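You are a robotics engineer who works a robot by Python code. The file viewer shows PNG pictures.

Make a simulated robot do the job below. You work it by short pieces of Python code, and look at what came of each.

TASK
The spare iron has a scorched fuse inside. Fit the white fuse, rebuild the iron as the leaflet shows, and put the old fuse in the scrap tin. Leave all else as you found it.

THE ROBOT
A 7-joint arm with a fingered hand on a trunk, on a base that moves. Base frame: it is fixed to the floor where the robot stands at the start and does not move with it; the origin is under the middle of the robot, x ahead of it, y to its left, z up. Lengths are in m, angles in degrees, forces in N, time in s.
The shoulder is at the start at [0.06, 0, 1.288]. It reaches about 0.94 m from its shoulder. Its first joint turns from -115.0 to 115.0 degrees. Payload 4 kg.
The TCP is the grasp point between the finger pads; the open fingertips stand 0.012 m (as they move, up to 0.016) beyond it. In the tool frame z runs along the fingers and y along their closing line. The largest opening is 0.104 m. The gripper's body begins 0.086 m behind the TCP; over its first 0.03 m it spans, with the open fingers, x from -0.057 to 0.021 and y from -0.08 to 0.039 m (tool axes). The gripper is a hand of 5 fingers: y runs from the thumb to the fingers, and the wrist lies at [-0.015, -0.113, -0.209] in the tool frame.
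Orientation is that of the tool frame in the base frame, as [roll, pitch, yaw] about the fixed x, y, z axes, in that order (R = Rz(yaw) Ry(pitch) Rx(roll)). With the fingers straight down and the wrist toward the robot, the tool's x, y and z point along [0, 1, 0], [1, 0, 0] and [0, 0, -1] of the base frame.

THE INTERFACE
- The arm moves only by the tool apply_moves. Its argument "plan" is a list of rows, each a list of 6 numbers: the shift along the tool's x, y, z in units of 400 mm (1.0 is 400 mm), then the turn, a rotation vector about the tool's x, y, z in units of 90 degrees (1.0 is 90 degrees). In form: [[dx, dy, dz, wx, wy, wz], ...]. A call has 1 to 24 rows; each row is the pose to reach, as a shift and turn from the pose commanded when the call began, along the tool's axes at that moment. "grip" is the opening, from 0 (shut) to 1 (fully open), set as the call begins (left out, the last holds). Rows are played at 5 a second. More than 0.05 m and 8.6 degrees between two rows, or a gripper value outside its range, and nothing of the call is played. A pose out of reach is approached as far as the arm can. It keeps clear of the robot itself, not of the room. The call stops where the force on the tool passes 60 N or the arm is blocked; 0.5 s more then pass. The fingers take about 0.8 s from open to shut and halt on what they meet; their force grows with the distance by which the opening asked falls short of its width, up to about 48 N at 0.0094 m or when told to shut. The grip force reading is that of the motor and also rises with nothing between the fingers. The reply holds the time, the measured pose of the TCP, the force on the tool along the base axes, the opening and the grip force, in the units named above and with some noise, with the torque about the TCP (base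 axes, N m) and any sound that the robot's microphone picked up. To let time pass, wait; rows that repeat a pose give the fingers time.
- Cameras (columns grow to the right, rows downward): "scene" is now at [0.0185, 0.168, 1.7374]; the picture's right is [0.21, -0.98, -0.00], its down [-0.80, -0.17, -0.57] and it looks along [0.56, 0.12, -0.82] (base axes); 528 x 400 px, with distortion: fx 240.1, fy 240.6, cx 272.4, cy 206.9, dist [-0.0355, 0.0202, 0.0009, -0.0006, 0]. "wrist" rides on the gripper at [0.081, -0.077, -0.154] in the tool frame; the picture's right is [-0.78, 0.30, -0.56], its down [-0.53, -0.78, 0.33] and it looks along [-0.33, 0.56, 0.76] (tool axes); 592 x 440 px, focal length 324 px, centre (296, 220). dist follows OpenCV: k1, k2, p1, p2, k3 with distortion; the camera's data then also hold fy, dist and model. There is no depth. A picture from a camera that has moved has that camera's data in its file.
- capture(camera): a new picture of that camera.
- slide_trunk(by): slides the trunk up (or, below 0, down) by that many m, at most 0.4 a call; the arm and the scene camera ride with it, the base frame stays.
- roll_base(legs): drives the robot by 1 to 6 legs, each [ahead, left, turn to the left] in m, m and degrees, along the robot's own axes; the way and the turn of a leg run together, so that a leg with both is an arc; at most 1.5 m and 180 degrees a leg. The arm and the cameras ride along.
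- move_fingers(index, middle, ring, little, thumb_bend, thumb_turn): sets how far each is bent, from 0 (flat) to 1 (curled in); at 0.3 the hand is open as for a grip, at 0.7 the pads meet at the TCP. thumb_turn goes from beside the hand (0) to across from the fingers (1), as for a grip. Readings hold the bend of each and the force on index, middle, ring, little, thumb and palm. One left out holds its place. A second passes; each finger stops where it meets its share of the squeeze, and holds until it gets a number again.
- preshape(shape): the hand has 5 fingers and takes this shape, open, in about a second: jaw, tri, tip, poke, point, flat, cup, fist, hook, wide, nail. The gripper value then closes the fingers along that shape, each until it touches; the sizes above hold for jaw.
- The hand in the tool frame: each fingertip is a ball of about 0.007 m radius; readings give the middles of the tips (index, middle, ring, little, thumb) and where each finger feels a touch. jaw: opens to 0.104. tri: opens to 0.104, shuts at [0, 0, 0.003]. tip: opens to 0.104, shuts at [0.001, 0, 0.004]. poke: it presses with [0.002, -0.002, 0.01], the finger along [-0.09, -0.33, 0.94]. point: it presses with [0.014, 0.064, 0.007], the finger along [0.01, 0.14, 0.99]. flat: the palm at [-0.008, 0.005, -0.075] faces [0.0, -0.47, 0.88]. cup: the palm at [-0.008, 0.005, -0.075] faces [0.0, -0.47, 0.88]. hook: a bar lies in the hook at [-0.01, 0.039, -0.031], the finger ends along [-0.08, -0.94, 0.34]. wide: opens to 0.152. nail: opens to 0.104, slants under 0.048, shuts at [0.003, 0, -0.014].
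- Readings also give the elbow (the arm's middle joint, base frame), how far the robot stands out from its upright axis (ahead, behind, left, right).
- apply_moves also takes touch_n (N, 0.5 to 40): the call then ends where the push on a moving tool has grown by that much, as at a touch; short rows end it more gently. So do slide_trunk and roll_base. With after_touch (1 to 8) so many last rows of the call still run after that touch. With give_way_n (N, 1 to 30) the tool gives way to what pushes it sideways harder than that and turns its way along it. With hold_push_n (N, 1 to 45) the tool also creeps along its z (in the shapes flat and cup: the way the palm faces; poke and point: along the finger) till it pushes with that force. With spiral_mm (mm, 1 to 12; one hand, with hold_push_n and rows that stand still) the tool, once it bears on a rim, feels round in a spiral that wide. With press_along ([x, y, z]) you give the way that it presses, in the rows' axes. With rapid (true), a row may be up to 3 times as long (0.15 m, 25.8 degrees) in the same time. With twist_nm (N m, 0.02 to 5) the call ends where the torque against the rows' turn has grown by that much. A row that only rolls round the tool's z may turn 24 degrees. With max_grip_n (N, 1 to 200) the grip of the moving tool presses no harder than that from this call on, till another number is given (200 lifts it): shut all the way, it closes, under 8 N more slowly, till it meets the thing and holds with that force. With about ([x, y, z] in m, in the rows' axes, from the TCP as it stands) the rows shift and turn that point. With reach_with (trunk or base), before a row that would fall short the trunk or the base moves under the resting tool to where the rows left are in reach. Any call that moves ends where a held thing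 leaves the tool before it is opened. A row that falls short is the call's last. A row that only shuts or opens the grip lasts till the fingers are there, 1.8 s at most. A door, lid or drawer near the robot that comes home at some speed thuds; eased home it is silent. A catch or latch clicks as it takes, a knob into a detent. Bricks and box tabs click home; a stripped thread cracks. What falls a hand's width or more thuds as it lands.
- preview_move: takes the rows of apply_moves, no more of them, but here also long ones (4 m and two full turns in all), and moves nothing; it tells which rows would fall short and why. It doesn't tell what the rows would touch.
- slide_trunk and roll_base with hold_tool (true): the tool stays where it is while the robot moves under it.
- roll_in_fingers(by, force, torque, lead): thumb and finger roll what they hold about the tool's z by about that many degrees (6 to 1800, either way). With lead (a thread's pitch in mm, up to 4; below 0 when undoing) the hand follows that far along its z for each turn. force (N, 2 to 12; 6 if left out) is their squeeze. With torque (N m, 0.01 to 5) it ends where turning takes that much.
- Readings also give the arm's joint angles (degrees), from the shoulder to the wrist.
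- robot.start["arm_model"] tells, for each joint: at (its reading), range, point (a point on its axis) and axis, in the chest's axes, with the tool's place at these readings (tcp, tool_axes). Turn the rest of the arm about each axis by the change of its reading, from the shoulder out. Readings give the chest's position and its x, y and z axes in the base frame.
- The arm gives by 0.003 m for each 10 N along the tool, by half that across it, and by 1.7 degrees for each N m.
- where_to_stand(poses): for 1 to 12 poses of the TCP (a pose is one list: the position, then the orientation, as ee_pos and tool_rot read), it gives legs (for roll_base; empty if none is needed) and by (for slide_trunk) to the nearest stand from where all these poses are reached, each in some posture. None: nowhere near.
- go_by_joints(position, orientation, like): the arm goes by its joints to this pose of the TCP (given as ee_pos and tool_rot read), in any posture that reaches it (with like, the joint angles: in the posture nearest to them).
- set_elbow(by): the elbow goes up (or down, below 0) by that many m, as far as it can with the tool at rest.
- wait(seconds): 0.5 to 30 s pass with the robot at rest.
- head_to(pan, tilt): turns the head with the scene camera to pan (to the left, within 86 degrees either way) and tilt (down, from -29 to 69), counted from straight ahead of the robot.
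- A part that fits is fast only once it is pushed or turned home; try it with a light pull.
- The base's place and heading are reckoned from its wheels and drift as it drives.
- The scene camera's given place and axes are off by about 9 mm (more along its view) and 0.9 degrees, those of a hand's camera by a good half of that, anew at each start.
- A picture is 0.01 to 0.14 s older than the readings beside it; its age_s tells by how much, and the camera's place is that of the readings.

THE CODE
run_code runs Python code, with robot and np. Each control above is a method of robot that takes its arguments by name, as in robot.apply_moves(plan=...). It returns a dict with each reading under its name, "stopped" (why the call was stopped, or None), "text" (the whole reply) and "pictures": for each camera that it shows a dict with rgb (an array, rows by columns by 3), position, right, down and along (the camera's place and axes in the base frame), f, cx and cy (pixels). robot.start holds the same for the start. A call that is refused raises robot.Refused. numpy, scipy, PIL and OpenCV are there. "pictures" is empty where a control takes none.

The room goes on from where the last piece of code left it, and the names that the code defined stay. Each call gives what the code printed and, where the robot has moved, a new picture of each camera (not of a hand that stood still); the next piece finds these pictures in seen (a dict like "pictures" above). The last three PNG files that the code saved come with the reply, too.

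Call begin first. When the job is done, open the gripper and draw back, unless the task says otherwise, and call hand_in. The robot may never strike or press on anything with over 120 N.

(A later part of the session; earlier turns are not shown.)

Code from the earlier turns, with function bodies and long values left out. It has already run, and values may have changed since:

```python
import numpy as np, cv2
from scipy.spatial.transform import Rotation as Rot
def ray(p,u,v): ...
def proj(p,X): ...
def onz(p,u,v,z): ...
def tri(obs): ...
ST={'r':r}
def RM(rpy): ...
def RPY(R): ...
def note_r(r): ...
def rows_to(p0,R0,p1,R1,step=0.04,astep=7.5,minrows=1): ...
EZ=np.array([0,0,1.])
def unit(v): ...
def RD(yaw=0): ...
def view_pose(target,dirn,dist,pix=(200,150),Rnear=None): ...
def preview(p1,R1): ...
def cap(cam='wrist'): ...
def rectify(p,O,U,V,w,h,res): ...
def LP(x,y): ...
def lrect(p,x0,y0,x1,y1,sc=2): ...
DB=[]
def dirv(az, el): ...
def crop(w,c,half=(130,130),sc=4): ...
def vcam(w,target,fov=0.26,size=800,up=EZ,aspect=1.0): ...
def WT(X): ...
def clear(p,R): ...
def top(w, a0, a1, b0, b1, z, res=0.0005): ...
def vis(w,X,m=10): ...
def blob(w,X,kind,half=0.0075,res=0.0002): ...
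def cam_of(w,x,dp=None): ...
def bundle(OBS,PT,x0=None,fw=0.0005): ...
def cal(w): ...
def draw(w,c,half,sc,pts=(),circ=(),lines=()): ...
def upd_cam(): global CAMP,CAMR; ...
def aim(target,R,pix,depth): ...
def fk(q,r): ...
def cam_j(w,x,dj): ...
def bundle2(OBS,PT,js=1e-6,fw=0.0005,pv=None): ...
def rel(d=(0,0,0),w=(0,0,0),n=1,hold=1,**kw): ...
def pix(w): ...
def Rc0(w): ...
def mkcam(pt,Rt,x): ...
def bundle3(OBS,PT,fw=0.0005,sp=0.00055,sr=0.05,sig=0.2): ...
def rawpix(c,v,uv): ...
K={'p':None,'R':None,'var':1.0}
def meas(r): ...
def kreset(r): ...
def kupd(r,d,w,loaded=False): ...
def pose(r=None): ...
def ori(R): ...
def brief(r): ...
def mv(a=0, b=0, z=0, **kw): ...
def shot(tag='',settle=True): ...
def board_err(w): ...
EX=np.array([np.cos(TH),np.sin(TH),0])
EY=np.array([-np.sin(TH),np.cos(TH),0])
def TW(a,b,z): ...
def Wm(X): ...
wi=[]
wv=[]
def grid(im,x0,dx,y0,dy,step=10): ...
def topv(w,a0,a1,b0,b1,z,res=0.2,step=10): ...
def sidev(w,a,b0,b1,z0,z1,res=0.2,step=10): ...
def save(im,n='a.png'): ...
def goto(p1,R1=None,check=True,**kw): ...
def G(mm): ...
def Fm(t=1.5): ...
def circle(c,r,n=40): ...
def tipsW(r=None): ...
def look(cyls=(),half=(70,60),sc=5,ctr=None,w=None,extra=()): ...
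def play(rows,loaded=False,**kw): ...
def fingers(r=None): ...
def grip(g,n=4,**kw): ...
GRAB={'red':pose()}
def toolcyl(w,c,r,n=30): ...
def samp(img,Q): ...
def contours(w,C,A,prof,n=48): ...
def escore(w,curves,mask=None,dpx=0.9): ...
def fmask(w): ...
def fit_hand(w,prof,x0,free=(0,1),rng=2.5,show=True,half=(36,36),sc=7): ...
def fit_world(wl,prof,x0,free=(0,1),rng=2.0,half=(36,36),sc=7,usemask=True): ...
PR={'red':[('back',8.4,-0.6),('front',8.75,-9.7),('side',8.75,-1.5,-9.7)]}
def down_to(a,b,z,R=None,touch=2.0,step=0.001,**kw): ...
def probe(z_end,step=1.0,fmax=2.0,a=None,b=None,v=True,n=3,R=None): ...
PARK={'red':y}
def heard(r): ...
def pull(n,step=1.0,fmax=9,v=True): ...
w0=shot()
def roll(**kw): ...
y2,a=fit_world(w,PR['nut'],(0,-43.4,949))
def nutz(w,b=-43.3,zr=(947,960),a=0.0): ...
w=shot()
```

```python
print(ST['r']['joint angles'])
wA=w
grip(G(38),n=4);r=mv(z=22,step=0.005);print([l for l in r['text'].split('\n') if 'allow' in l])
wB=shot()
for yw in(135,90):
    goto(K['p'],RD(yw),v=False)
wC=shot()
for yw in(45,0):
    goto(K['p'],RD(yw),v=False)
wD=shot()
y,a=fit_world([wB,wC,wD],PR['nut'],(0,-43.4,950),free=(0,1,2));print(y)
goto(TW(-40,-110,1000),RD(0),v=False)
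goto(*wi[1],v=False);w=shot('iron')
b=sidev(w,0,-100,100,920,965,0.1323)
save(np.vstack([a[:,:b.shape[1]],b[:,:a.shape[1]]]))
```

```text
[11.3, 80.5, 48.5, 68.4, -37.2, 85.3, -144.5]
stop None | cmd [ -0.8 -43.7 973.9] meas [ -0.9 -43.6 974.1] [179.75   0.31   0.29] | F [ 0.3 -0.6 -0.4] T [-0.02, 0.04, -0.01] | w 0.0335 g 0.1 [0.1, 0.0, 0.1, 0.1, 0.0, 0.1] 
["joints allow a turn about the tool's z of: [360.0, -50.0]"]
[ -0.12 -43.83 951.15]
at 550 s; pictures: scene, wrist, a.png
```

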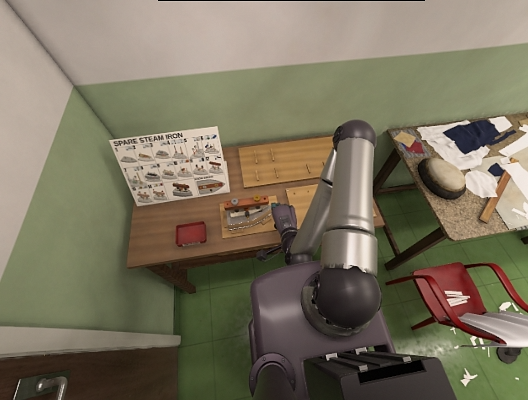

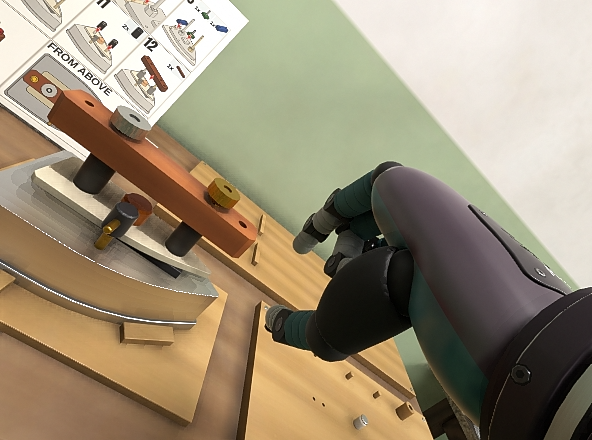

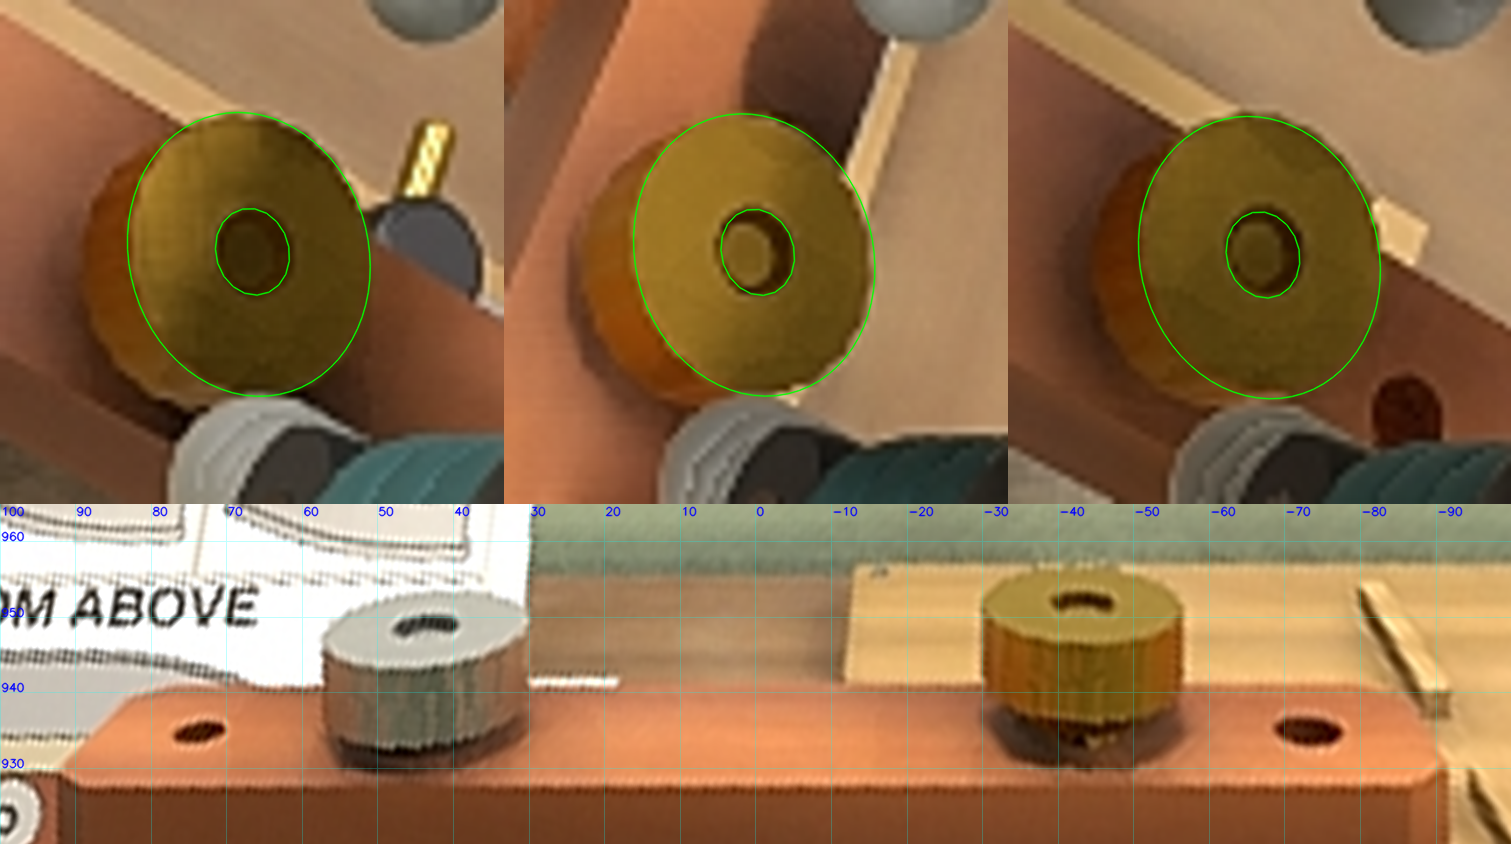

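```python
goto(TW(-40,-110,1000),RD(0),v=False)
goto(TW(0,-43.8,975),RD(0),v=False)
down_to(0,-43.8,950.3,RD(0),touch=3,step=0.003)
r=roll(by=-1440,force=7,lead=-1.0);fingers()
w=shot()
save(look([(0,-43.3,955,13.4)],w=w,half=(50,40),sc=6))
```

```text
stop None | cmd [ -0.  -43.6 950.5] meas [ -0.1 -43.1 950.9] [-0.04 -0.09 -0.01] | F [0.2 0.4 0.1] T [0.0, -0.02, -0.01] | w 0.0339 g 0.0 [0.1, 0.1, 0.2, 0.1, 0.0, 0.0] 
stop None | cmd [  0.3 -45.8 953.2] meas [  0.3 -45.8 953.2] [101.47   0.34  -0.59] | F [ 0.   0.2 -0.4] T [0.01, 0.02, 0.01] | w 0.0272 g 0.1 [1.0, 0.0, 0.1, 0.0, 0.0, 0.0] ['touch: [[-0.0005, 0.0143, 0.0041], -, -, -, -]', 'fingers rolled: -642.0', 'strokes: 7']
  tips [[1.3, 21.3, 4.4], [-8.1, -4.7, -49.0], [-0.4, -20.7, 2.6]] w 0.0272 g 0.1 [1.0, 0.0, 0.1, 0.0, 0.0, 0.0] ['touch: [[-0.0005, 0.0143, 0.0041], -, -, -, -]', 'fingers rolled: -642.0', 'strokes: 7']
at 627 s; pictures: scene, wrist, a.png
```

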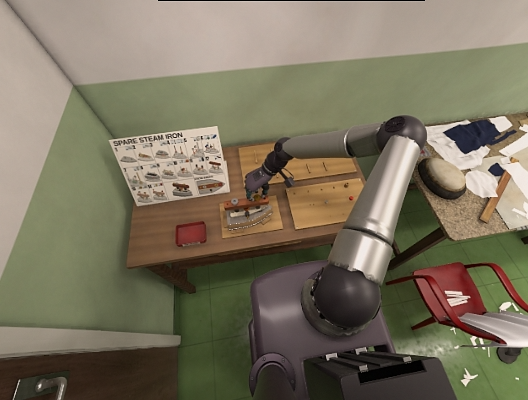

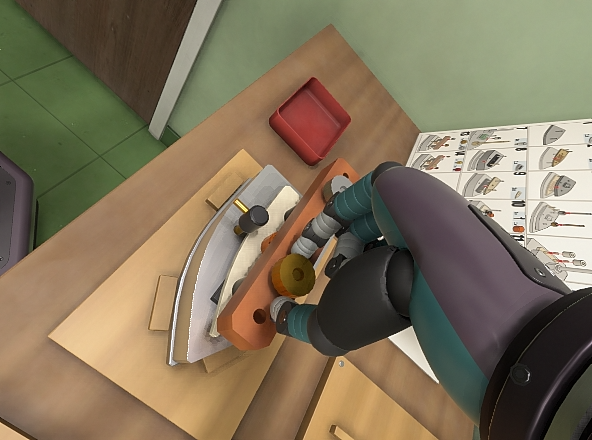

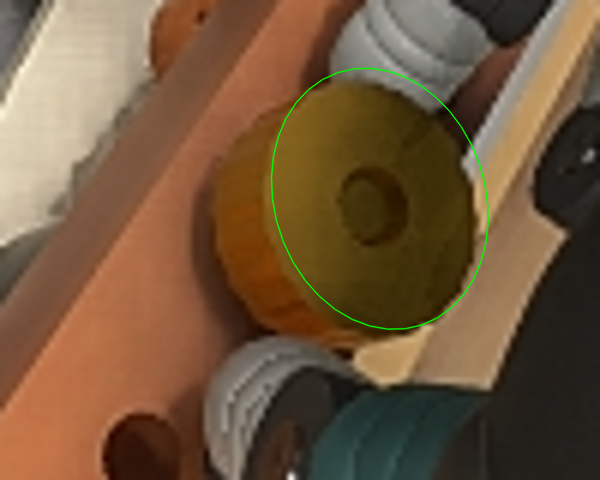

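```python
grip(G(38),n=4);mv(z=18,step=0.005,v=False);wB=shot()
goto(TW(0,-43.8,972),RD(50),v=False);goto(TW(0,-43.8,972),RD(0),v=False);wD=shot()
y,a=fit_world([wB,wD],PR['nut'],(0,-43.4,953.3),free=(0,1,2));print(y)
down_to(0,-43.8,y[2]-1.3,RD(0),touch=3,step=0.003)
def pulltest(wd=20,f=8,dz=2.0):
    grip(G(wd),n=6,max_grip_n=f);F0=Fm(0.6);fingers()
    mv(z=dz,step=0.001,v=False,loaded=True);F=Fm(0.8);print('  pull test',F0,F,heard(ST['r']))
    return F[2]>-1.2
r=roll(by=-360,force=6)
free=pulltest()
if not free: mv(z=-1.2,v=False,loaded=True);grip(G(32),n=4)
print(free)
save(look([(0,-43.3,955,13.4)],half=(50,40),sc=5))
```

```text
[  0.27 -43.84 952.45]
stop None | cmd [ -0.1 -43.9 951.2] meas [ -0.2 -44.  951.3] [ 0.08  0.14 -0.24] | F [ 0.3 -0.1 -0.2] T [-0.02, 0.02, -0.01] | w 0.0384 g 0.0 [0.0, 0.1, 0.1, 0.0, 0.0, 0.0] 
stop None | cmd [  0.1 -43.8 950.8] meas [  0.1 -43.8 950.8] [ 0.08  0.12 -0.24] | F [-0.1  0.2  0. ] T [0.02, -0.01, -0.02] | w 0.0306 g 0.2 [0.0, 0.0, 0.1, 0.0, 0.0, 0.0] ['fingers rolled: -360.0', 'strokes: 11']
  tips [[0.8, 17.8, 3.5], [-8.7, -1.7, -57.6], [0.2, -18.7, 3.2]] w 0.0245 g 7.6 [6.6, 0.0, 0.1, 0.0, 7.4, 0.1] ['touch: [[-0.0007, 0.0127, 0.0025], -, -, -, [0.0002, -0.0126, 0.0033]]']
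  pull test [-0.56  0.2   0.07] [-0.03  0.02 -3.49] []
False
at 670 s; pictures: scene, wrist, a.png
```

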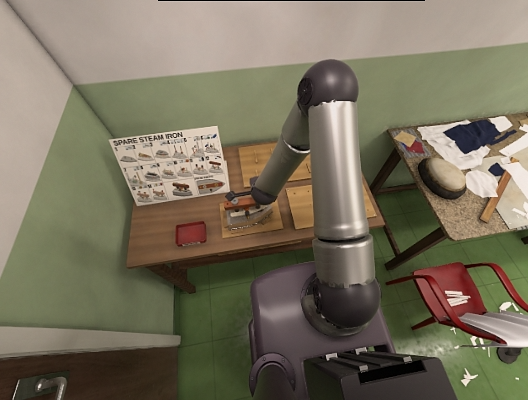

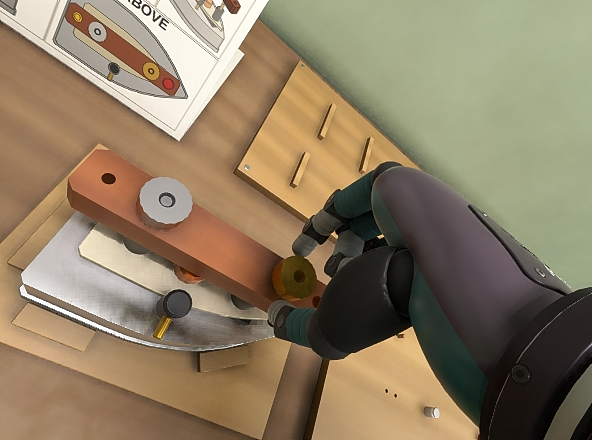

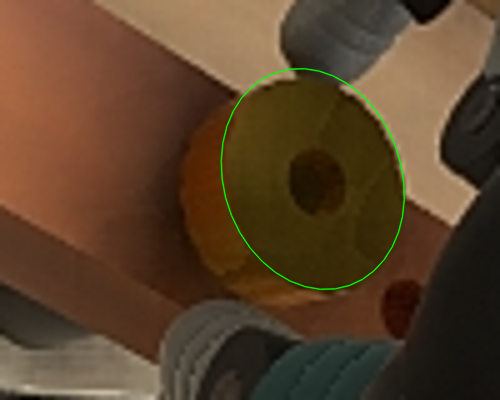

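```python
def roll(v=True,**kw):
    p,R,var=K['p'].copy(),K['R'].copy(),K['var']
    r=robot.roll_in_fingers(**kw);kreset(r)
    if np.linalg.norm(K['p']-p)<0.0015 and Rot.from_matrix(K['R']@R.T).magnitude()<0.01 and 'lead' not in kw: K['p'],K['R'],K['var']=p,R,var
    if v or r['stopped']: brief(r)
    return r
def pulltest(wd=20,f=7,dz=2.0):
    grip(G(wd),n=6,max_grip_n=f);F0=Fm(0.6);wd_=ST['r']['grip_width']
    r=mv(z=dz,step=0.001,v=False,loaded=True);F=Fm(0.8);print('  pull test z',round(K['p'][2]*1000,1),wd_,F0,F,heard(r),heard(ST['r']))
    return F[2]>-1.2
def undo(a,b,n):
    for i in range(n):
        r=roll(by=-360,force=6,v=False)
        if heard(r): print(heard(r))
        if r['stopped']: return False
        z=K['p'][2]*1000
        if pulltest(): return True
        goto(TW(a,b,z+0.95),RD(0),v=False,loaded=True);grip(G(31),n=4)
        print('  nut z',nutz(shot(),b=b+0.4,zr=(948,964)))
    return False
goto(TW(0,-43.8,952.2),RD(0),v=False)
free=undo(0,-43.8,6);print(free)
save(look([(0,-43.3,959,13.4)],half=(50,40),sc=5))
```

```text
pull test z 954.3 0.0231 [0.41 0.4  0.01] [ 0.23 -0.39 -2.48] [] []
  nut z [953.7   1. ]
  pull test z 955.6 0.0233 [ 0.18 -0.05  0.12] [ 0.4   0.16 -3.53] [] []
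  nut z [953.8   -0.75]
  pull test z 955.9 0.0187 [ 0.23  0.31 -0.11] [-0.29  0.19 -1.41] [] []
  nut z [953.5    0.25]
  pull test z 956.9 0.0225 [1.07 0.18 0.02] [ 1.03  0.15 -3.3 ] [] []
  nut z [954.4   1. ]
  pull test z 957.8 0.0214 [ 0.69 -0.94 -0.05] [ 0.78 -0.22 -3.34] [] []
  nut z [954.7   1. ]
  pull test z 959.8 0.0237 [ 0.19  0.05 -0.33] [ 0.59 -0.09 -3.07] [] []
  nut z [956.1   -0.25]
False
at 858 s; pictures: scene, wrist, a.png
```

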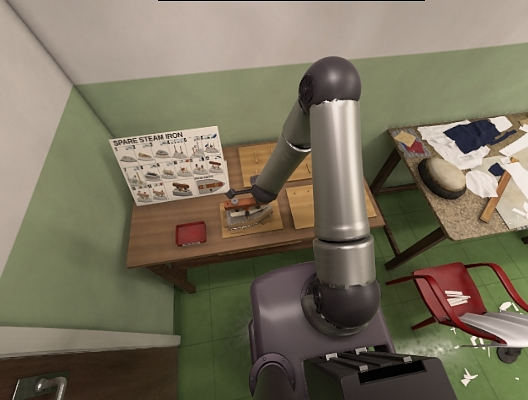

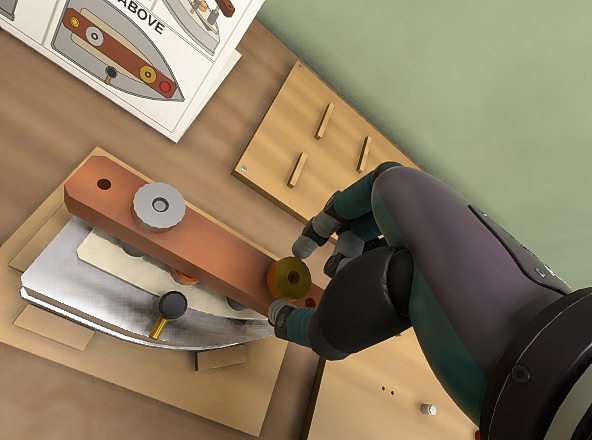

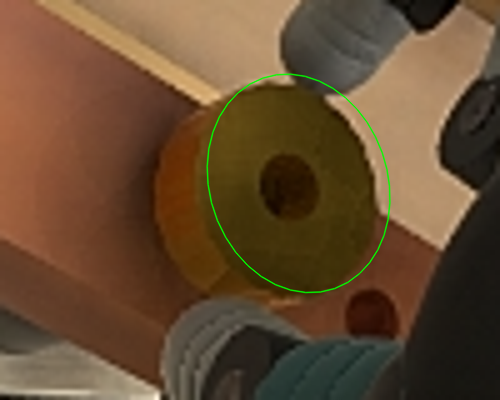

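```python
def reloc(w,prof,x,**kw):
    y,_=fit_world(w,prof,x,usemask=False,**kw);d=(np.array(x)-y)[:2]
    w['position']=w['position']+(d[0]*EX+d[1]*EY)/1000;return d
def undo(a,b,n,ref):
    for i in range(n):
        w=shot();d=reloc(w,*ref);z,da=nutz(w,b=b+0.4,zr=(948,964));print('  nut z',z,da,'reloc',d.round(1))
        goto(TW(a-d[0]*.7,b-d[1]*.7,z-1.6),RD(0),v=False)
        r=roll(by=-360,force=7,v=False)
        if heard(r): print(heard(r))
        if r['stopped']: return False
        if pulltest(): return True
        mv(z=-2,v=False,loaded=True);grip(G(32),n=4)
    return False
free=undo(0,-43.8,5,(PR['nut'],(0,43.4,948.8)));print(free)
save(look([(0,-43.3,959,13.4)],half=(50,40),sc=5))
```

```text
nut z 957.3 -0.5 reloc [ 0.4 -0.7]
  pull test z 957.8 0.0197 [0.38 0.58 0.13] [ 0.47 -0.42 -4.15] [] []
  nut z 957.5 -0.25 reloc [0.1 0.4]
  pull test z 957.9 0.0246 [ 0.45  0.18 -0.11] [ 0.38 -0.06 -1.73] [] []
  nut z 957.8 -0.25 reloc [-0.3 -0. ]
  pull test z 958.1 0.023 [ 0.35  0.03 -0.25] [ 0.24 -0.24 -2.65] [] []
  nut z 958.5 -0.25 reloc [-0.4  0.8]
  pull test z 958.7 0.0228 [-0.27  0.12 -0.16] [-0.22 -0.06 -0.47] [] []
True
at 977 s; pictures: scene, wrist, a.png
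```

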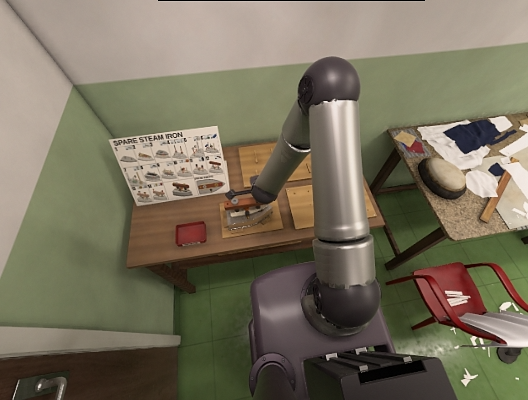

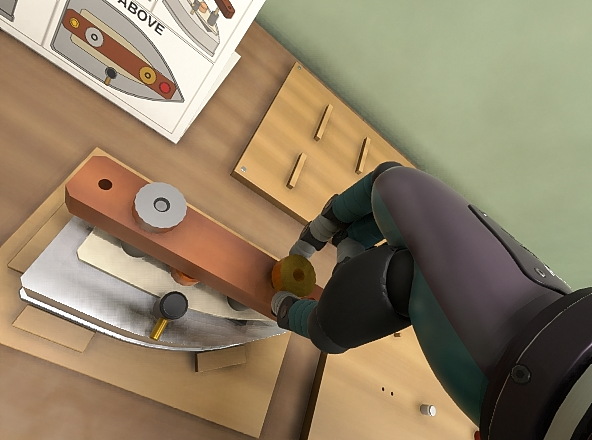

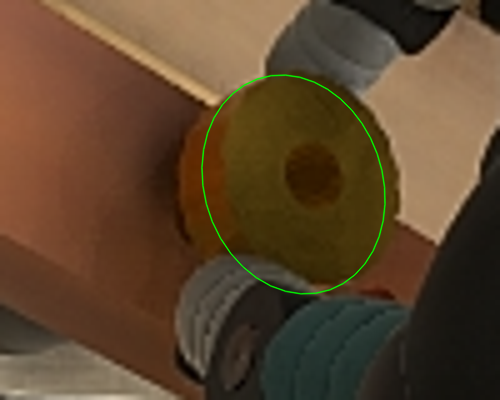

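```python
GRAB['bra']=pose()
pull(4,1.5,3)
mv(z=22,step=0.004,v=False);fingers()
w=shot();x,a=fit_hand(w,PR['nut'],(0,0,-2.3,0,0),free=(0,1,2,3,4));print(x)
b=look([(0,-43.4,935.3,4),(0,-43.4,947,3)],w=w,half=(36,36),sc=7,ctr=TW(0,-43.4,945))
mv(b=-40,z=5,v=False);w=shot()
c=look([(0,-43.4,935.3,4),(0,-43.4,947,3)],w=w,half=(18,18),sc=14,ctr=TW(0,-43.4,942))
save(np.hstack([a,b,c]))
```

```text
pull 960.2:(-0.4,0.0,-0.2)w23.1 961.7:(-0.2,-0.0,-0.4)w21.8 963.2:(-0.0,0.4,-0.6)w21.7 964.7:(0.4,-0.2,-0.3)w21.7
  tips [[-0.4, 18.2, 4.8], [-9.3, -2.1, -58.6], [-1.1, -17.8, 3.2]] w 0.0217 g 6.9 [6.1, 0.0, 0.0, 0.0, 6.0, 0.0] ['touch: [[0.0, 0.0131, 0.0036], -, -, -, [0.0014, -0.0123, 0.0031]]']
[ 0.24 -0.02 -2.17  1.5   1.42]
at 986 s; pictures: scene, wrist, a.png
```

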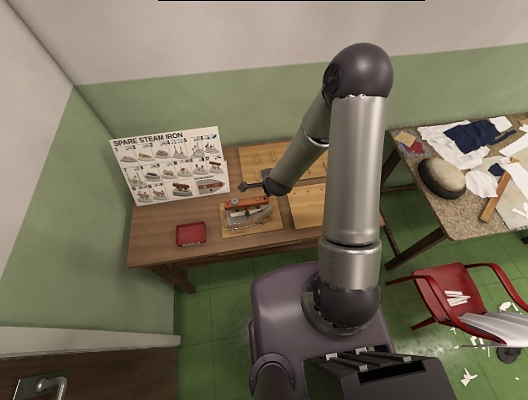

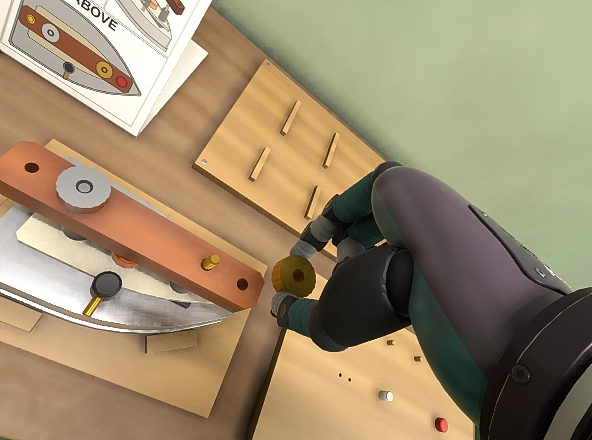

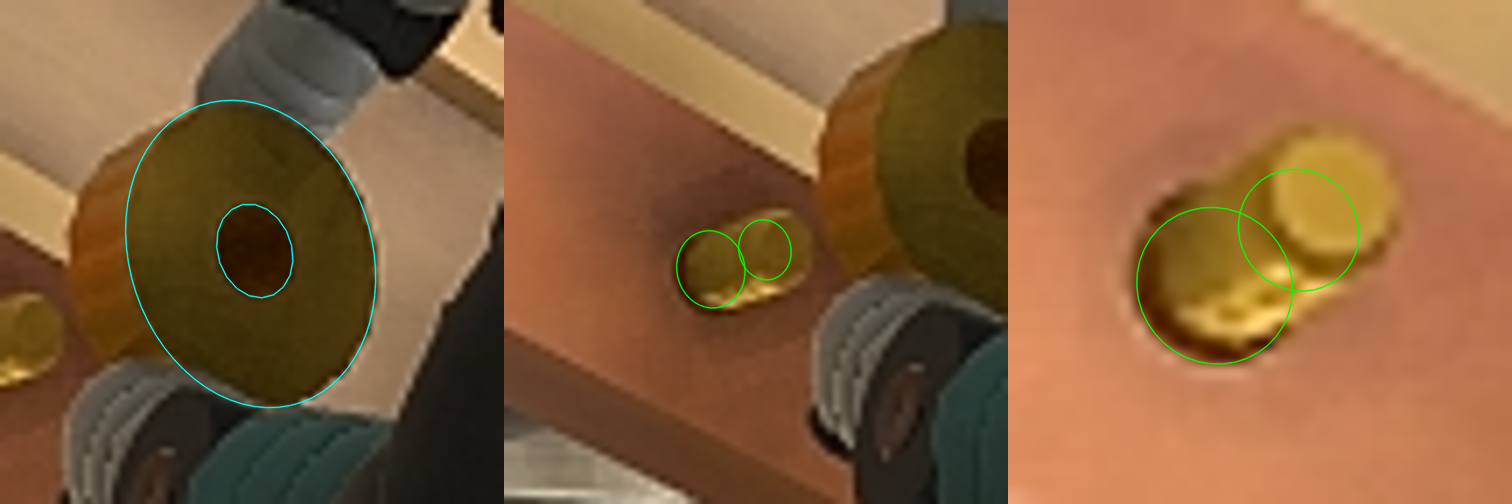

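```python
goto(TW(-50,-235,985),RD(0),v=False);goto(TW(-50,-235,832),RD(0),v=False)
w=shot();print(fit_hand(w,PR['nut'],(0,0,-2.3,0,0),free=(0,1,2,3,4))[0])
goto(TW(-50,-235,828),RD(0),v=False)
probe(820,1.0,1.2,-50,-235);fingers()
a=look([(-50,-235,812.6,13.4)],half=(36,36),sc=7)
save(a)
```

```text
[-1.54  1.6   0.87 -0.09 -0.62]
  force 827.1:(0.1,0.0,-0.4) 826.4:(-0.0,-0.2,-0.3) 825.3:(0.6,-1.3,4.6)
  tips [[-0.4, 18.2, 4.8], [-9.3, -2.1, -58.6], [-0.8, -17.6, 2.6]] w 0.0225 g 6.5 [8.1, 0.0, 0.1, 0.0, 8.3, 0.0] ['touch: [[-0.0008, 0.0155, 0.0057], -, -, -, [0.0007, -0.0136, 0.0048]]']
at 997 s; pictures: scene, wrist, a.png
```

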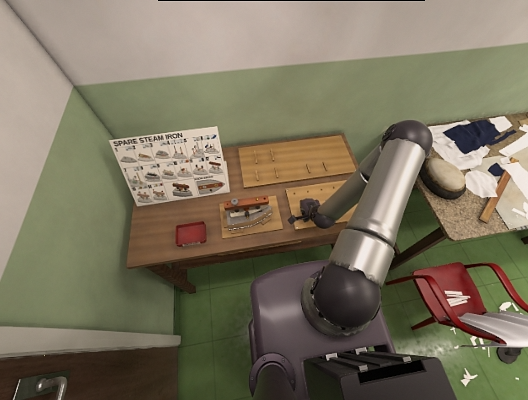

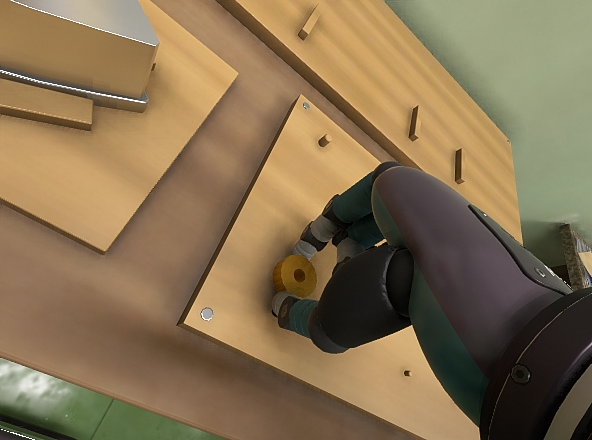

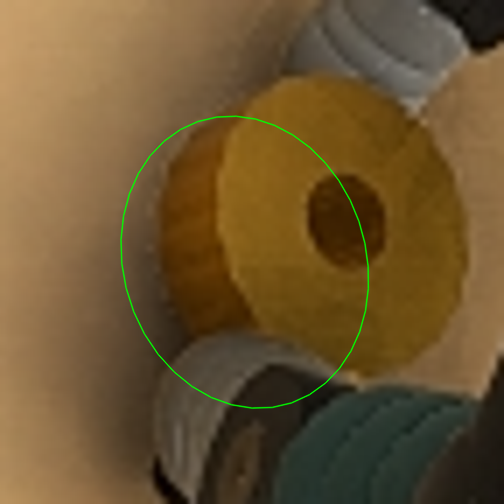

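```python
mv(z=0.9,v=False,loaded=True);r=grip(G(34),n=5);print(heard(r));mv(z=22,step=0.005,v=False);w1=shot()
goto(TW(-50,-235,850),RD(45),v=False);w2=shot()
y,a=fit_world([w1,w2],PR['nut'],(-50,-235,824.5),free=(0,1,2),rng=3);print(y);PARK['bra']=y
goto(TW(-50,-200,1000),RD(0),v=False)
goto(TW(-40,-110,1000),RD(0),v=False)
goto(*wi[1],v=False);w=shot('iron')
b=sidev(w,0,-100,100,920,965,0.1984)
save(np.vstack([a[:,:b.shape[1]],b[:,:a.shape[1]]]))
```

```text
[]
[ -50.54 -235.3   828.37]
at 1011 s; pictures: scene, wrist, a.png
```

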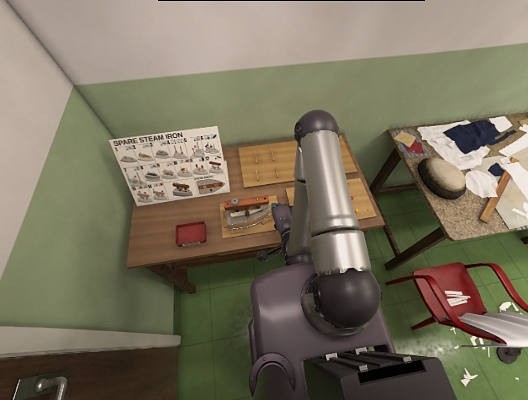

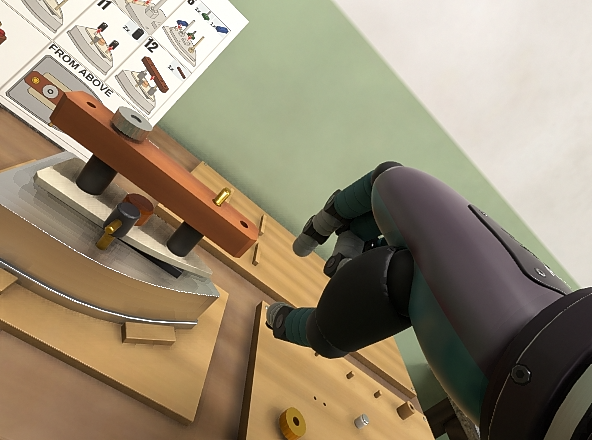

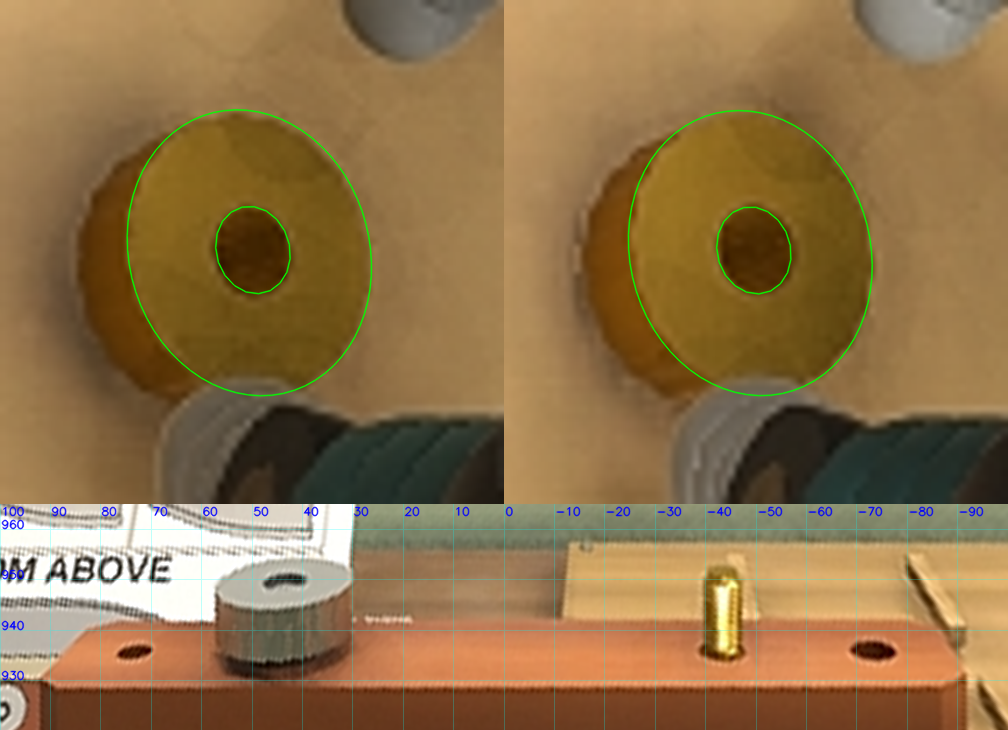

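```python
goto(TW(-40,-110,1000),RD(0),v=False)
goto(TW(0,-43.8,975),RD(0),v=False);grip(G(18),n=4)
PR['rod']=[('full',2.7,0),('back',3.7,-1),('side',3.7,-1,-9)]
def rodz(w,b,zr=(943,954),a=0):
    m=fmask(w)
    return np.round(max((escore(w,contours(w,TW(a+da,b,z),EZ,PR['rod']),m),z,da) for z in np.arange(*zr,0.1) for da in np.arange(-0.5,0.6,0.25))[1:],2)
REF_S=(PR['nut'],(0,43.4,948.8))
goto(TW(0,-43.8,962),RD(0),v=False);w=shot();d=reloc(w,*REF_S);print(d,rodz(w,-43.4))
a=look([(0,-43.4,950.7,2.7),(0,-43.4,935,4.4)],w=w,half=(24,24),sc=10,ctr=TW(0,-43.4,945))
down_to(0.2-d[0]*.7,-43.9-d[1]*.7,949.5,RD(0),touch=3,step=0.003)
r=roll(by=540,force=5)
w=shot();d=reloc(w,*REF_S);print(d,rodz(w,-43.4))
b=look([(0,-43.4,950.7,2.7),(0,-43.4,935,4.4)],w=w,half=(24,24),sc=10,ctr=TW(0,-43.4,945))
save(np.hstack([a,b]))
```

```text
[-0.11 -0.4 ] [951.8  -0.5]
stop None | cmd [  0.1 -43.5 949.2] meas [ -0.3 -43.1 948.6] [ 0.1   0.01 -0.18] | F [ 0.1 -0.2 -0.2] T [0.0, -0.01, -0.03] | w 0.019 g 0.0 [0.0, 0.0, 0.0, 0.0, 0.0, 0.0] 
stop None | cmd [  0.1 -43.5 949.2] meas [ -0.  -43.2 949. ] [ 0.09  0.07 -0.15] | F [0.8 0.2 0.1] T [0.01, -0.07, 0.0] | w 0.0016 g 0.0 [0.2, 0.0, 0.0, 0.0, 0.0, 0.0] ['fingers rolled: 540.0', 'strokes: 8']
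[0.09 0.14] [951.2  -0.5]
at 1038 s; pictures: scene, wrist, a.png
```

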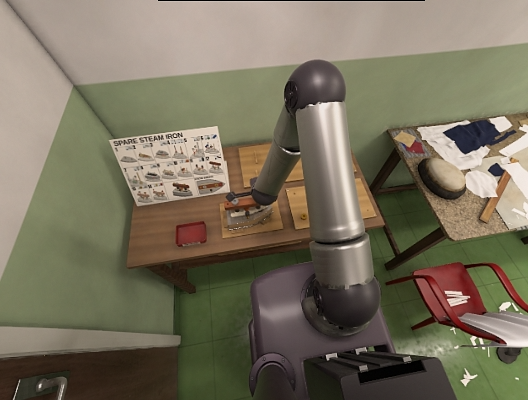

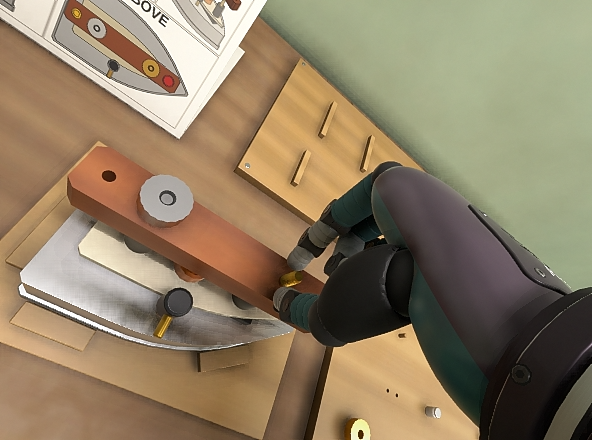

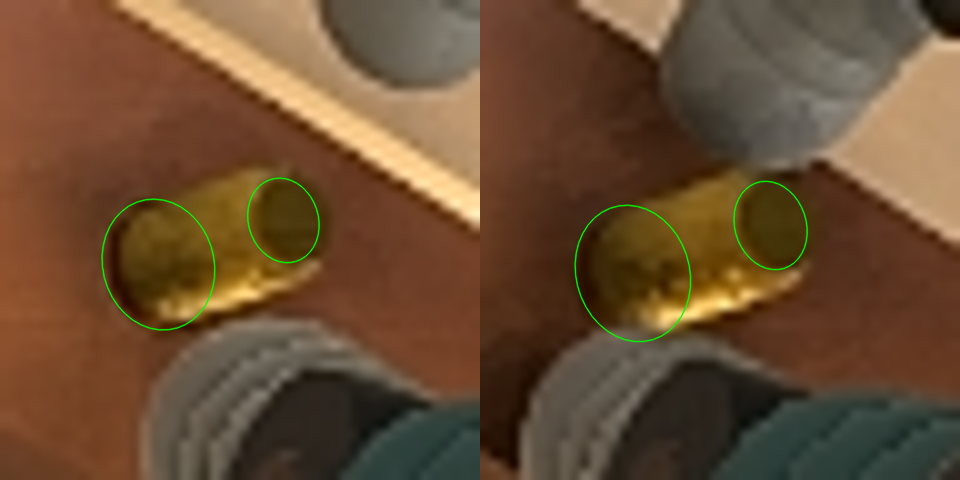

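```python
for i in range(3):
    r=roll(by=720,force=7);fingers()
    grip(G(14),n=3)
    w=shot();d=reloc(w,*REF_S);z=rodz(w,-43.4);print(d,z)
    if r['stopped']: break
    goto(TW(0.2,-43.7,max(948.2,min(949.2,z[0]-1.5))),RD(0),v=False)
save(look([(0,-43.4,950.7,2.7),(0,-43.4,935,4.4)],w=w,half=(24,24),sc=10,ctr=TW(0,-43.4,945)))
```

```text
stop it turns too hard, or the strokes slip, at about 0.03 N m | cmd [  0.1 -43.5 949.2] meas [ -0.2 -43.2 948.6] [ 0.1   0.03 -0.18] | F [-0.6 -0.1  0.2] T [-0.01, 0.01, -0.01] | w 0.013 g 0.1 [0.0, 0.0, 0.0, 0.0, 0.0, 0.0] ['fingers rolled: 202.0', 'strokes: 2', 'stopped: it turns too hard, or the strokes slip, at about 0.03 N m']
  tips [[0.0, 12.8, 4.1], [-7.6, -2.4, -51.1], [1.2, -14.7, 3.2]] w 0.013 g 0.1 [0.0, 0.0, 0.0, 0.0, 0.0, 0.0] ['fingers rolled: 202.0', 'strokes: 2', 'stopped: it turns too hard, or the strokes slip, at about 0.03 N m']
[0.17 0.29] [950.9   -0.25]
at 1046 s; pictures: scene, wrist, a.png
```

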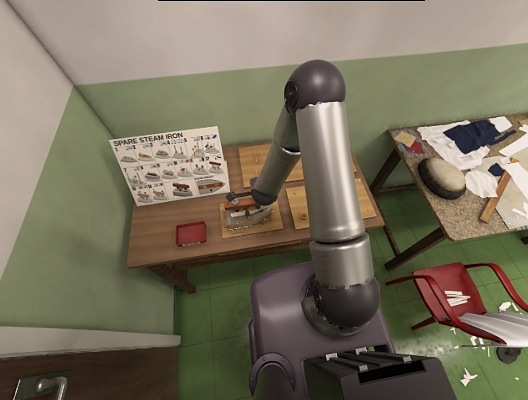

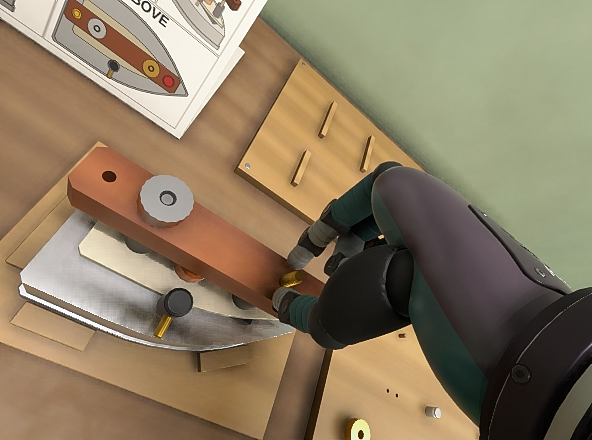

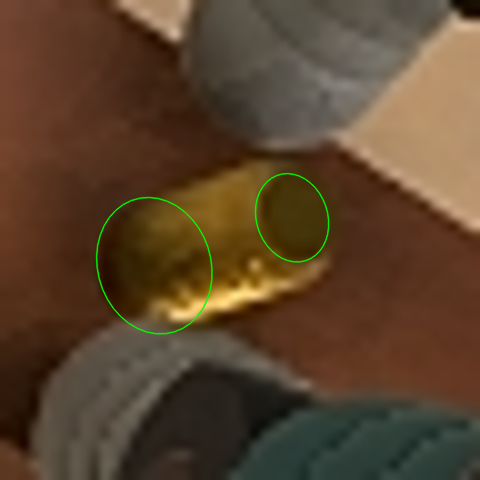

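```python
mv(z=25,step=0.005,v=False);grip(G(38),n=4)
goto(TW(0,43,975),RD(0),v=False);w1=shot()
goto(TW(0,43,962),RD(0),step=0.005,v=False);w2=shot()
y,a=fit_world([w1,w2],PR['nut'],(0,43.4,948.8));print(y)
down_to(y[0]+0.3,y[1]-0.5,947.0,RD(0),touch=3,step=0.003)
wS0=shot()
r=roll(by=-90,force=8)
if r['stopped']: r=roll(by=-90,force=12)
r=roll(by=-300,force=8)
wS1=shot();print(nutz(wS0,b=y[1],zr=(946,953)),nutz(wS1,b=y[1],zr=(946,953)))
save(np.hstack([look([],w=q,half=(26,26),sc=10,ctr=TW(0,43.4,949)) for q in(wS0,wS1)]))
```

```text
[ -0.46  42.85 948.8 ]
stop None | cmd [  0.1  42.5 947.1] meas [  0.9  43.  947.2] [0.03 0.11 0.25] | F [ 0.4  0.2 -0.1] T [0.01, 0.04, 0.03] | w 0.0373 g 0.1 [0.0, 0.0, 0.0, 0.0, 0.0, 0.0] 
stop None | cmd [  0.1  42.5 947.1] meas [  0.6  43.1 947.4] [0.04 0.1  0.25] | F [ 1.4 -0.6  0.1] T [0.05, 0.0, 0.01] | w 0.0322 g 0.1 [0.0, 0.0, 0.0, 0.1, 0.1, 0.1] ['fingers rolled: -88.0', 'strokes: 4']
stop None | cmd [  0.1  42.5 947.1] meas [  0.6  43.1 947.4] [0.04 0.11 0.25] | F [ 0.6 -0.   0.1] T [-0.01, 0.02, -0.03] | w 0.0269 g 0.1 [0.0, 0.0, 0.0, 0.0, 0.0, 0.1] ['fingers rolled: -297.0', 'strokes: 9']
[948.7   0. ] [949.5    0.25]
at 1087 s; pictures: scene, wrist, a.png
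```

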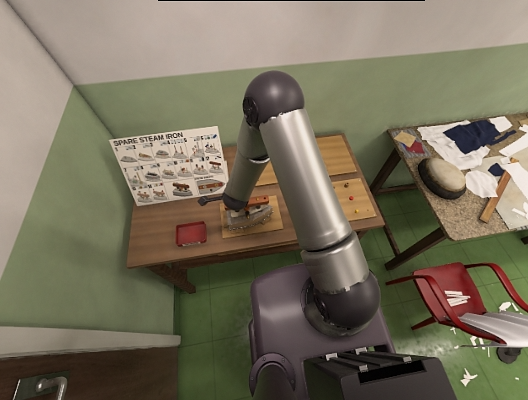

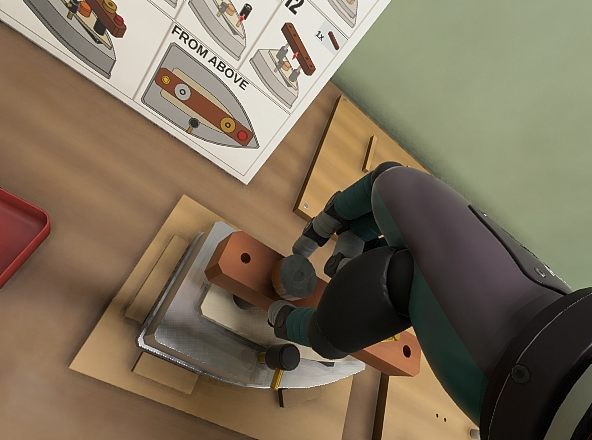

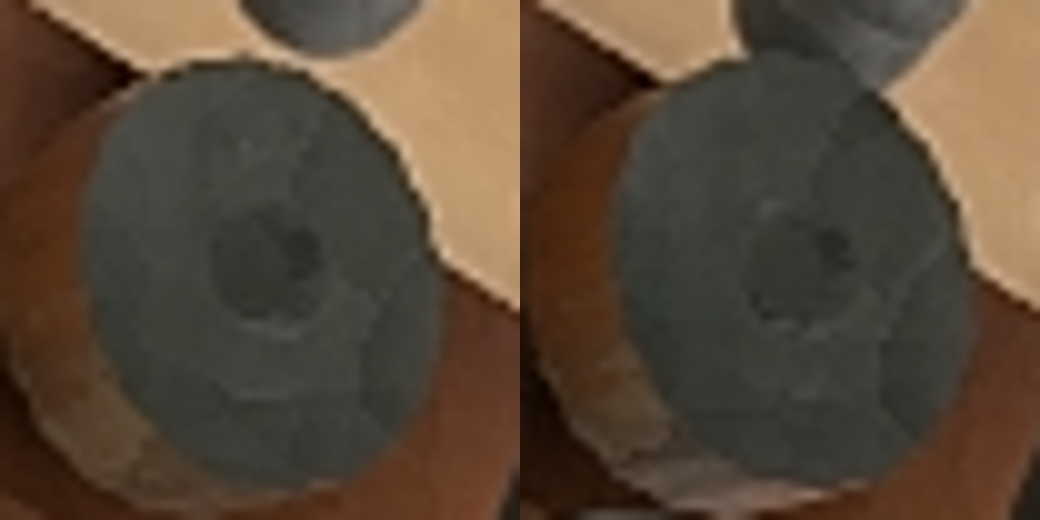

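```python
grip(G(38),n=3);mv(z=25,step=0.005,v=False)
goto(TW(0,-43.8,975),RD(0),v=False);w=shot()
old_=[q for q in DB if np.linalg.norm(q['tp']-TW(0,-43.8,975))<0.002 and abs(ori(q['tR'])[0])<2][0]
def rv(w,z,b=43.4): return topv(w,-16,16,b-16,b+16,z,0.08,step=5)
print(nutz(old_,b=43.4,zr=(946,953)),nutz(w,b=43.4,zr=(946,953)))
save(np.hstack([rv(old_,948.8),rv(w,949.7)]))
```

```text
[947.7   -0.25] [949.7    0.25]
at 1092 s; pictures: scene, wrist, a.png
```

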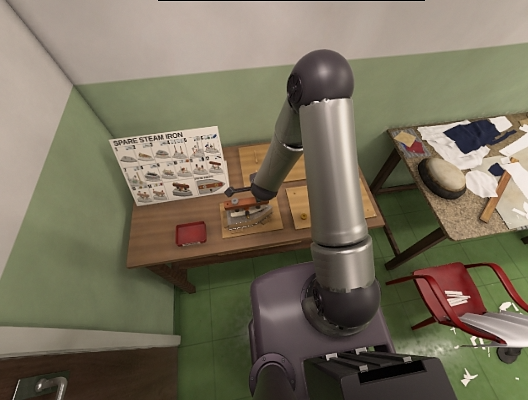

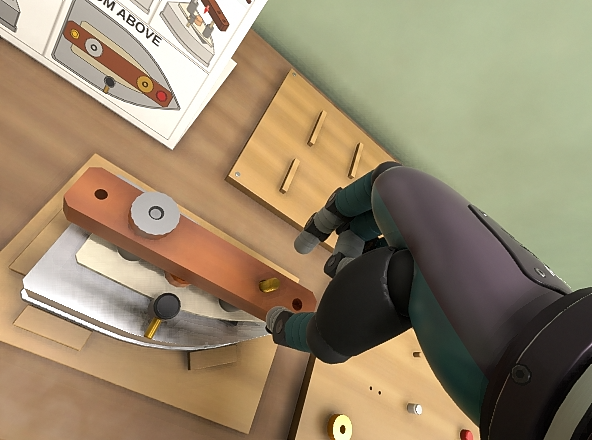

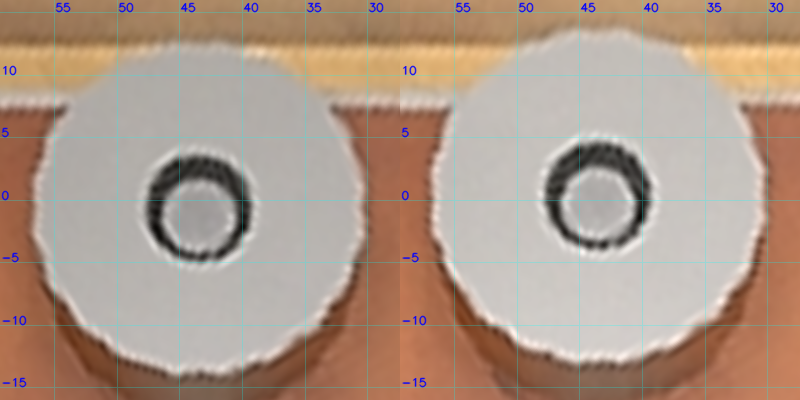

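```python
def check_silver(zguess):
    grip(G(38),n=3);goto(TW(0,43,975),RD(0),step=0.008,v=False)
    goto(TW(0,-43.8,975),RD(0),v=False);w=shot()
    y,_=fit_world(w,[('full',3.2,0)],(0,73.3,935.3),usemask=False);y2,_=fit_world(w,[('full',4.25,0)],(0,-73,935.3),usemask=False)
    yn,_=fit_world(w,PR['nut'],(0,43.4,zguess),usemask=False,rng=3)
    o=WT(w['position'])*1000;z=zguess+(yn[0]-y[0])*(o[2]-zguess)/(-o[0])
    print('holes',y,y2,'nut',yn,'z about',round(z,1))
    return rv(w,z),z
ims=[];z=949.7
for k in range(2):
    goto(TW(0,43,975),RD(0),v=False)
    down_to(0,42.8,z-1.4,RD(0),touch=3,step=0.004,v=False)
    for i in range(2):
        r=roll(by=-330,force=9)
        if r['stopped']:break
        mv(z=0.7,v=False)
    im,z=check_silver(z+1.5);ims.append(im)
    if r['stopped']:break
save(np.hstack(ims))
```

```text
stop None | cmd [  0.   43.  948.3] meas [  0.2  43.2 948.4] [0.06 0.08 0.18] | F [ 0.2 -0.   0.1] T [0.0, -0.05, -0.01] | w 0.0308 g 0.0 [0.0, 0.1, 0.0, 0.0, 0.0, 0.0] ['fingers rolled: -329.0', 'strokes: 10']
stop None | cmd [  0.3  43.1 949.2] meas [  0.7  43.2 949.4] [ 0.11 -0.03  0.02] | F [0.7 0.4 0. ] T [-0.02, -0.02, 0.05] | w 0.0273 g 0.1 [0.1, 0.0, 0.0, 0.1, 0.0, 0.1] ['fingers rolled: -327.0', 'strokes: 10']
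holes [ -1.25  73.5  935.3 ] [  0.55 -72.59 935.3 ] nut [  0.2   43.13 951.2 ] z about 954.5
stop None | cmd [ -0.3  43.  953. ] meas [  0.1  41.8 952.6] [-0.04 -0.03 -0.1 ] | F [ 0.2 -0.   0.2] T [0.01, 0.02, -0.01] | w 0.0291 g 0.1 [0.0, 0.0, 0.0, 0.0, 0.0, 0.1] ['fingers rolled: -331.0', 'strokes: 11']
stop None | cmd [ -0.3  43.1 954. ] meas [ -0.2  43.3 954.7] [ 0.12 -0.09 -0.05] | F [0.1 0.2 0.2] T [-0.01, 0.03, -0.02] | w 0.0301 g 0.0 [0.1, 0.0, 0.0, 0.1, 0.0, 0.0] ['fingers rolled: -330.0', 'strokes: 11']
holes [ -0.18  72.86 935.3 ] [  0.53 -74.13 935.3 ] nut [ -1.4   42.79 955.98] z about 953.3
at 1203 s; pictures: scene, wrist, a.png
```

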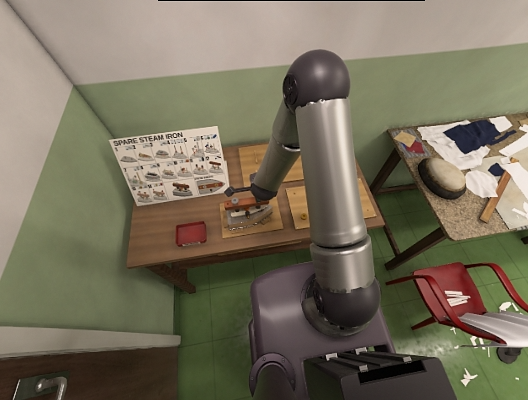

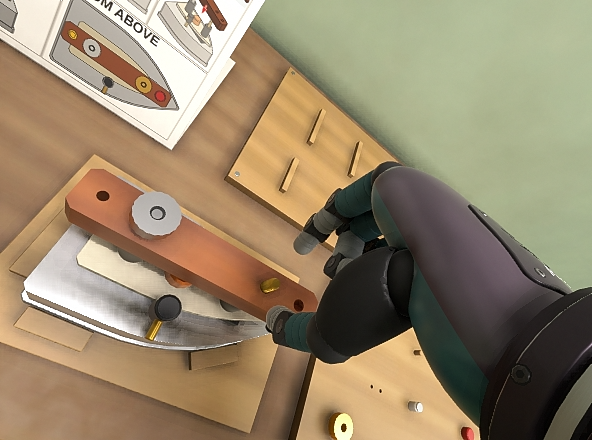

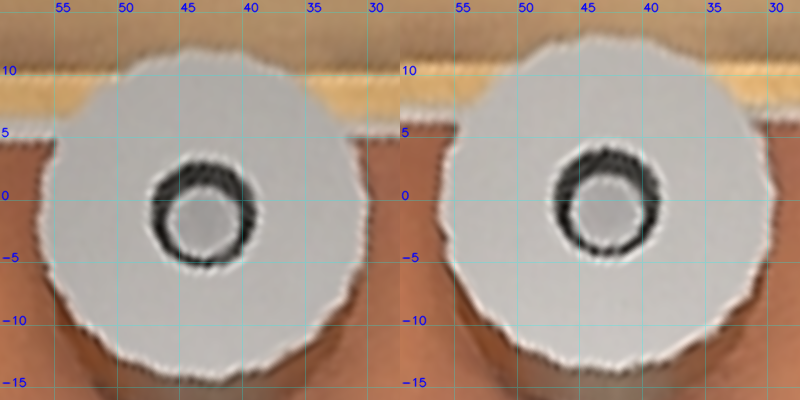

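```python
def sideview():
    goto(TW(-40,-110,1000),RD(0),v=False)
    goto(*wi[1],v=False);w=shot('iron');goto(TW(-40,-110,1000),RD(0),v=False);return w
w=sideview()
save(np.vstack([sidev(q,0,-100,100,*zz,0.18) for q,zz in((wv[1],(865,960)),(w,(865,960)))]))
save(np.vstack([sidev(q,-50,-90,90,800,860,0.18) for q in(wv[1],w)]),'b.png')
```

```text
at 1209 s; pictures: scene, wrist, a.png, b.png
```

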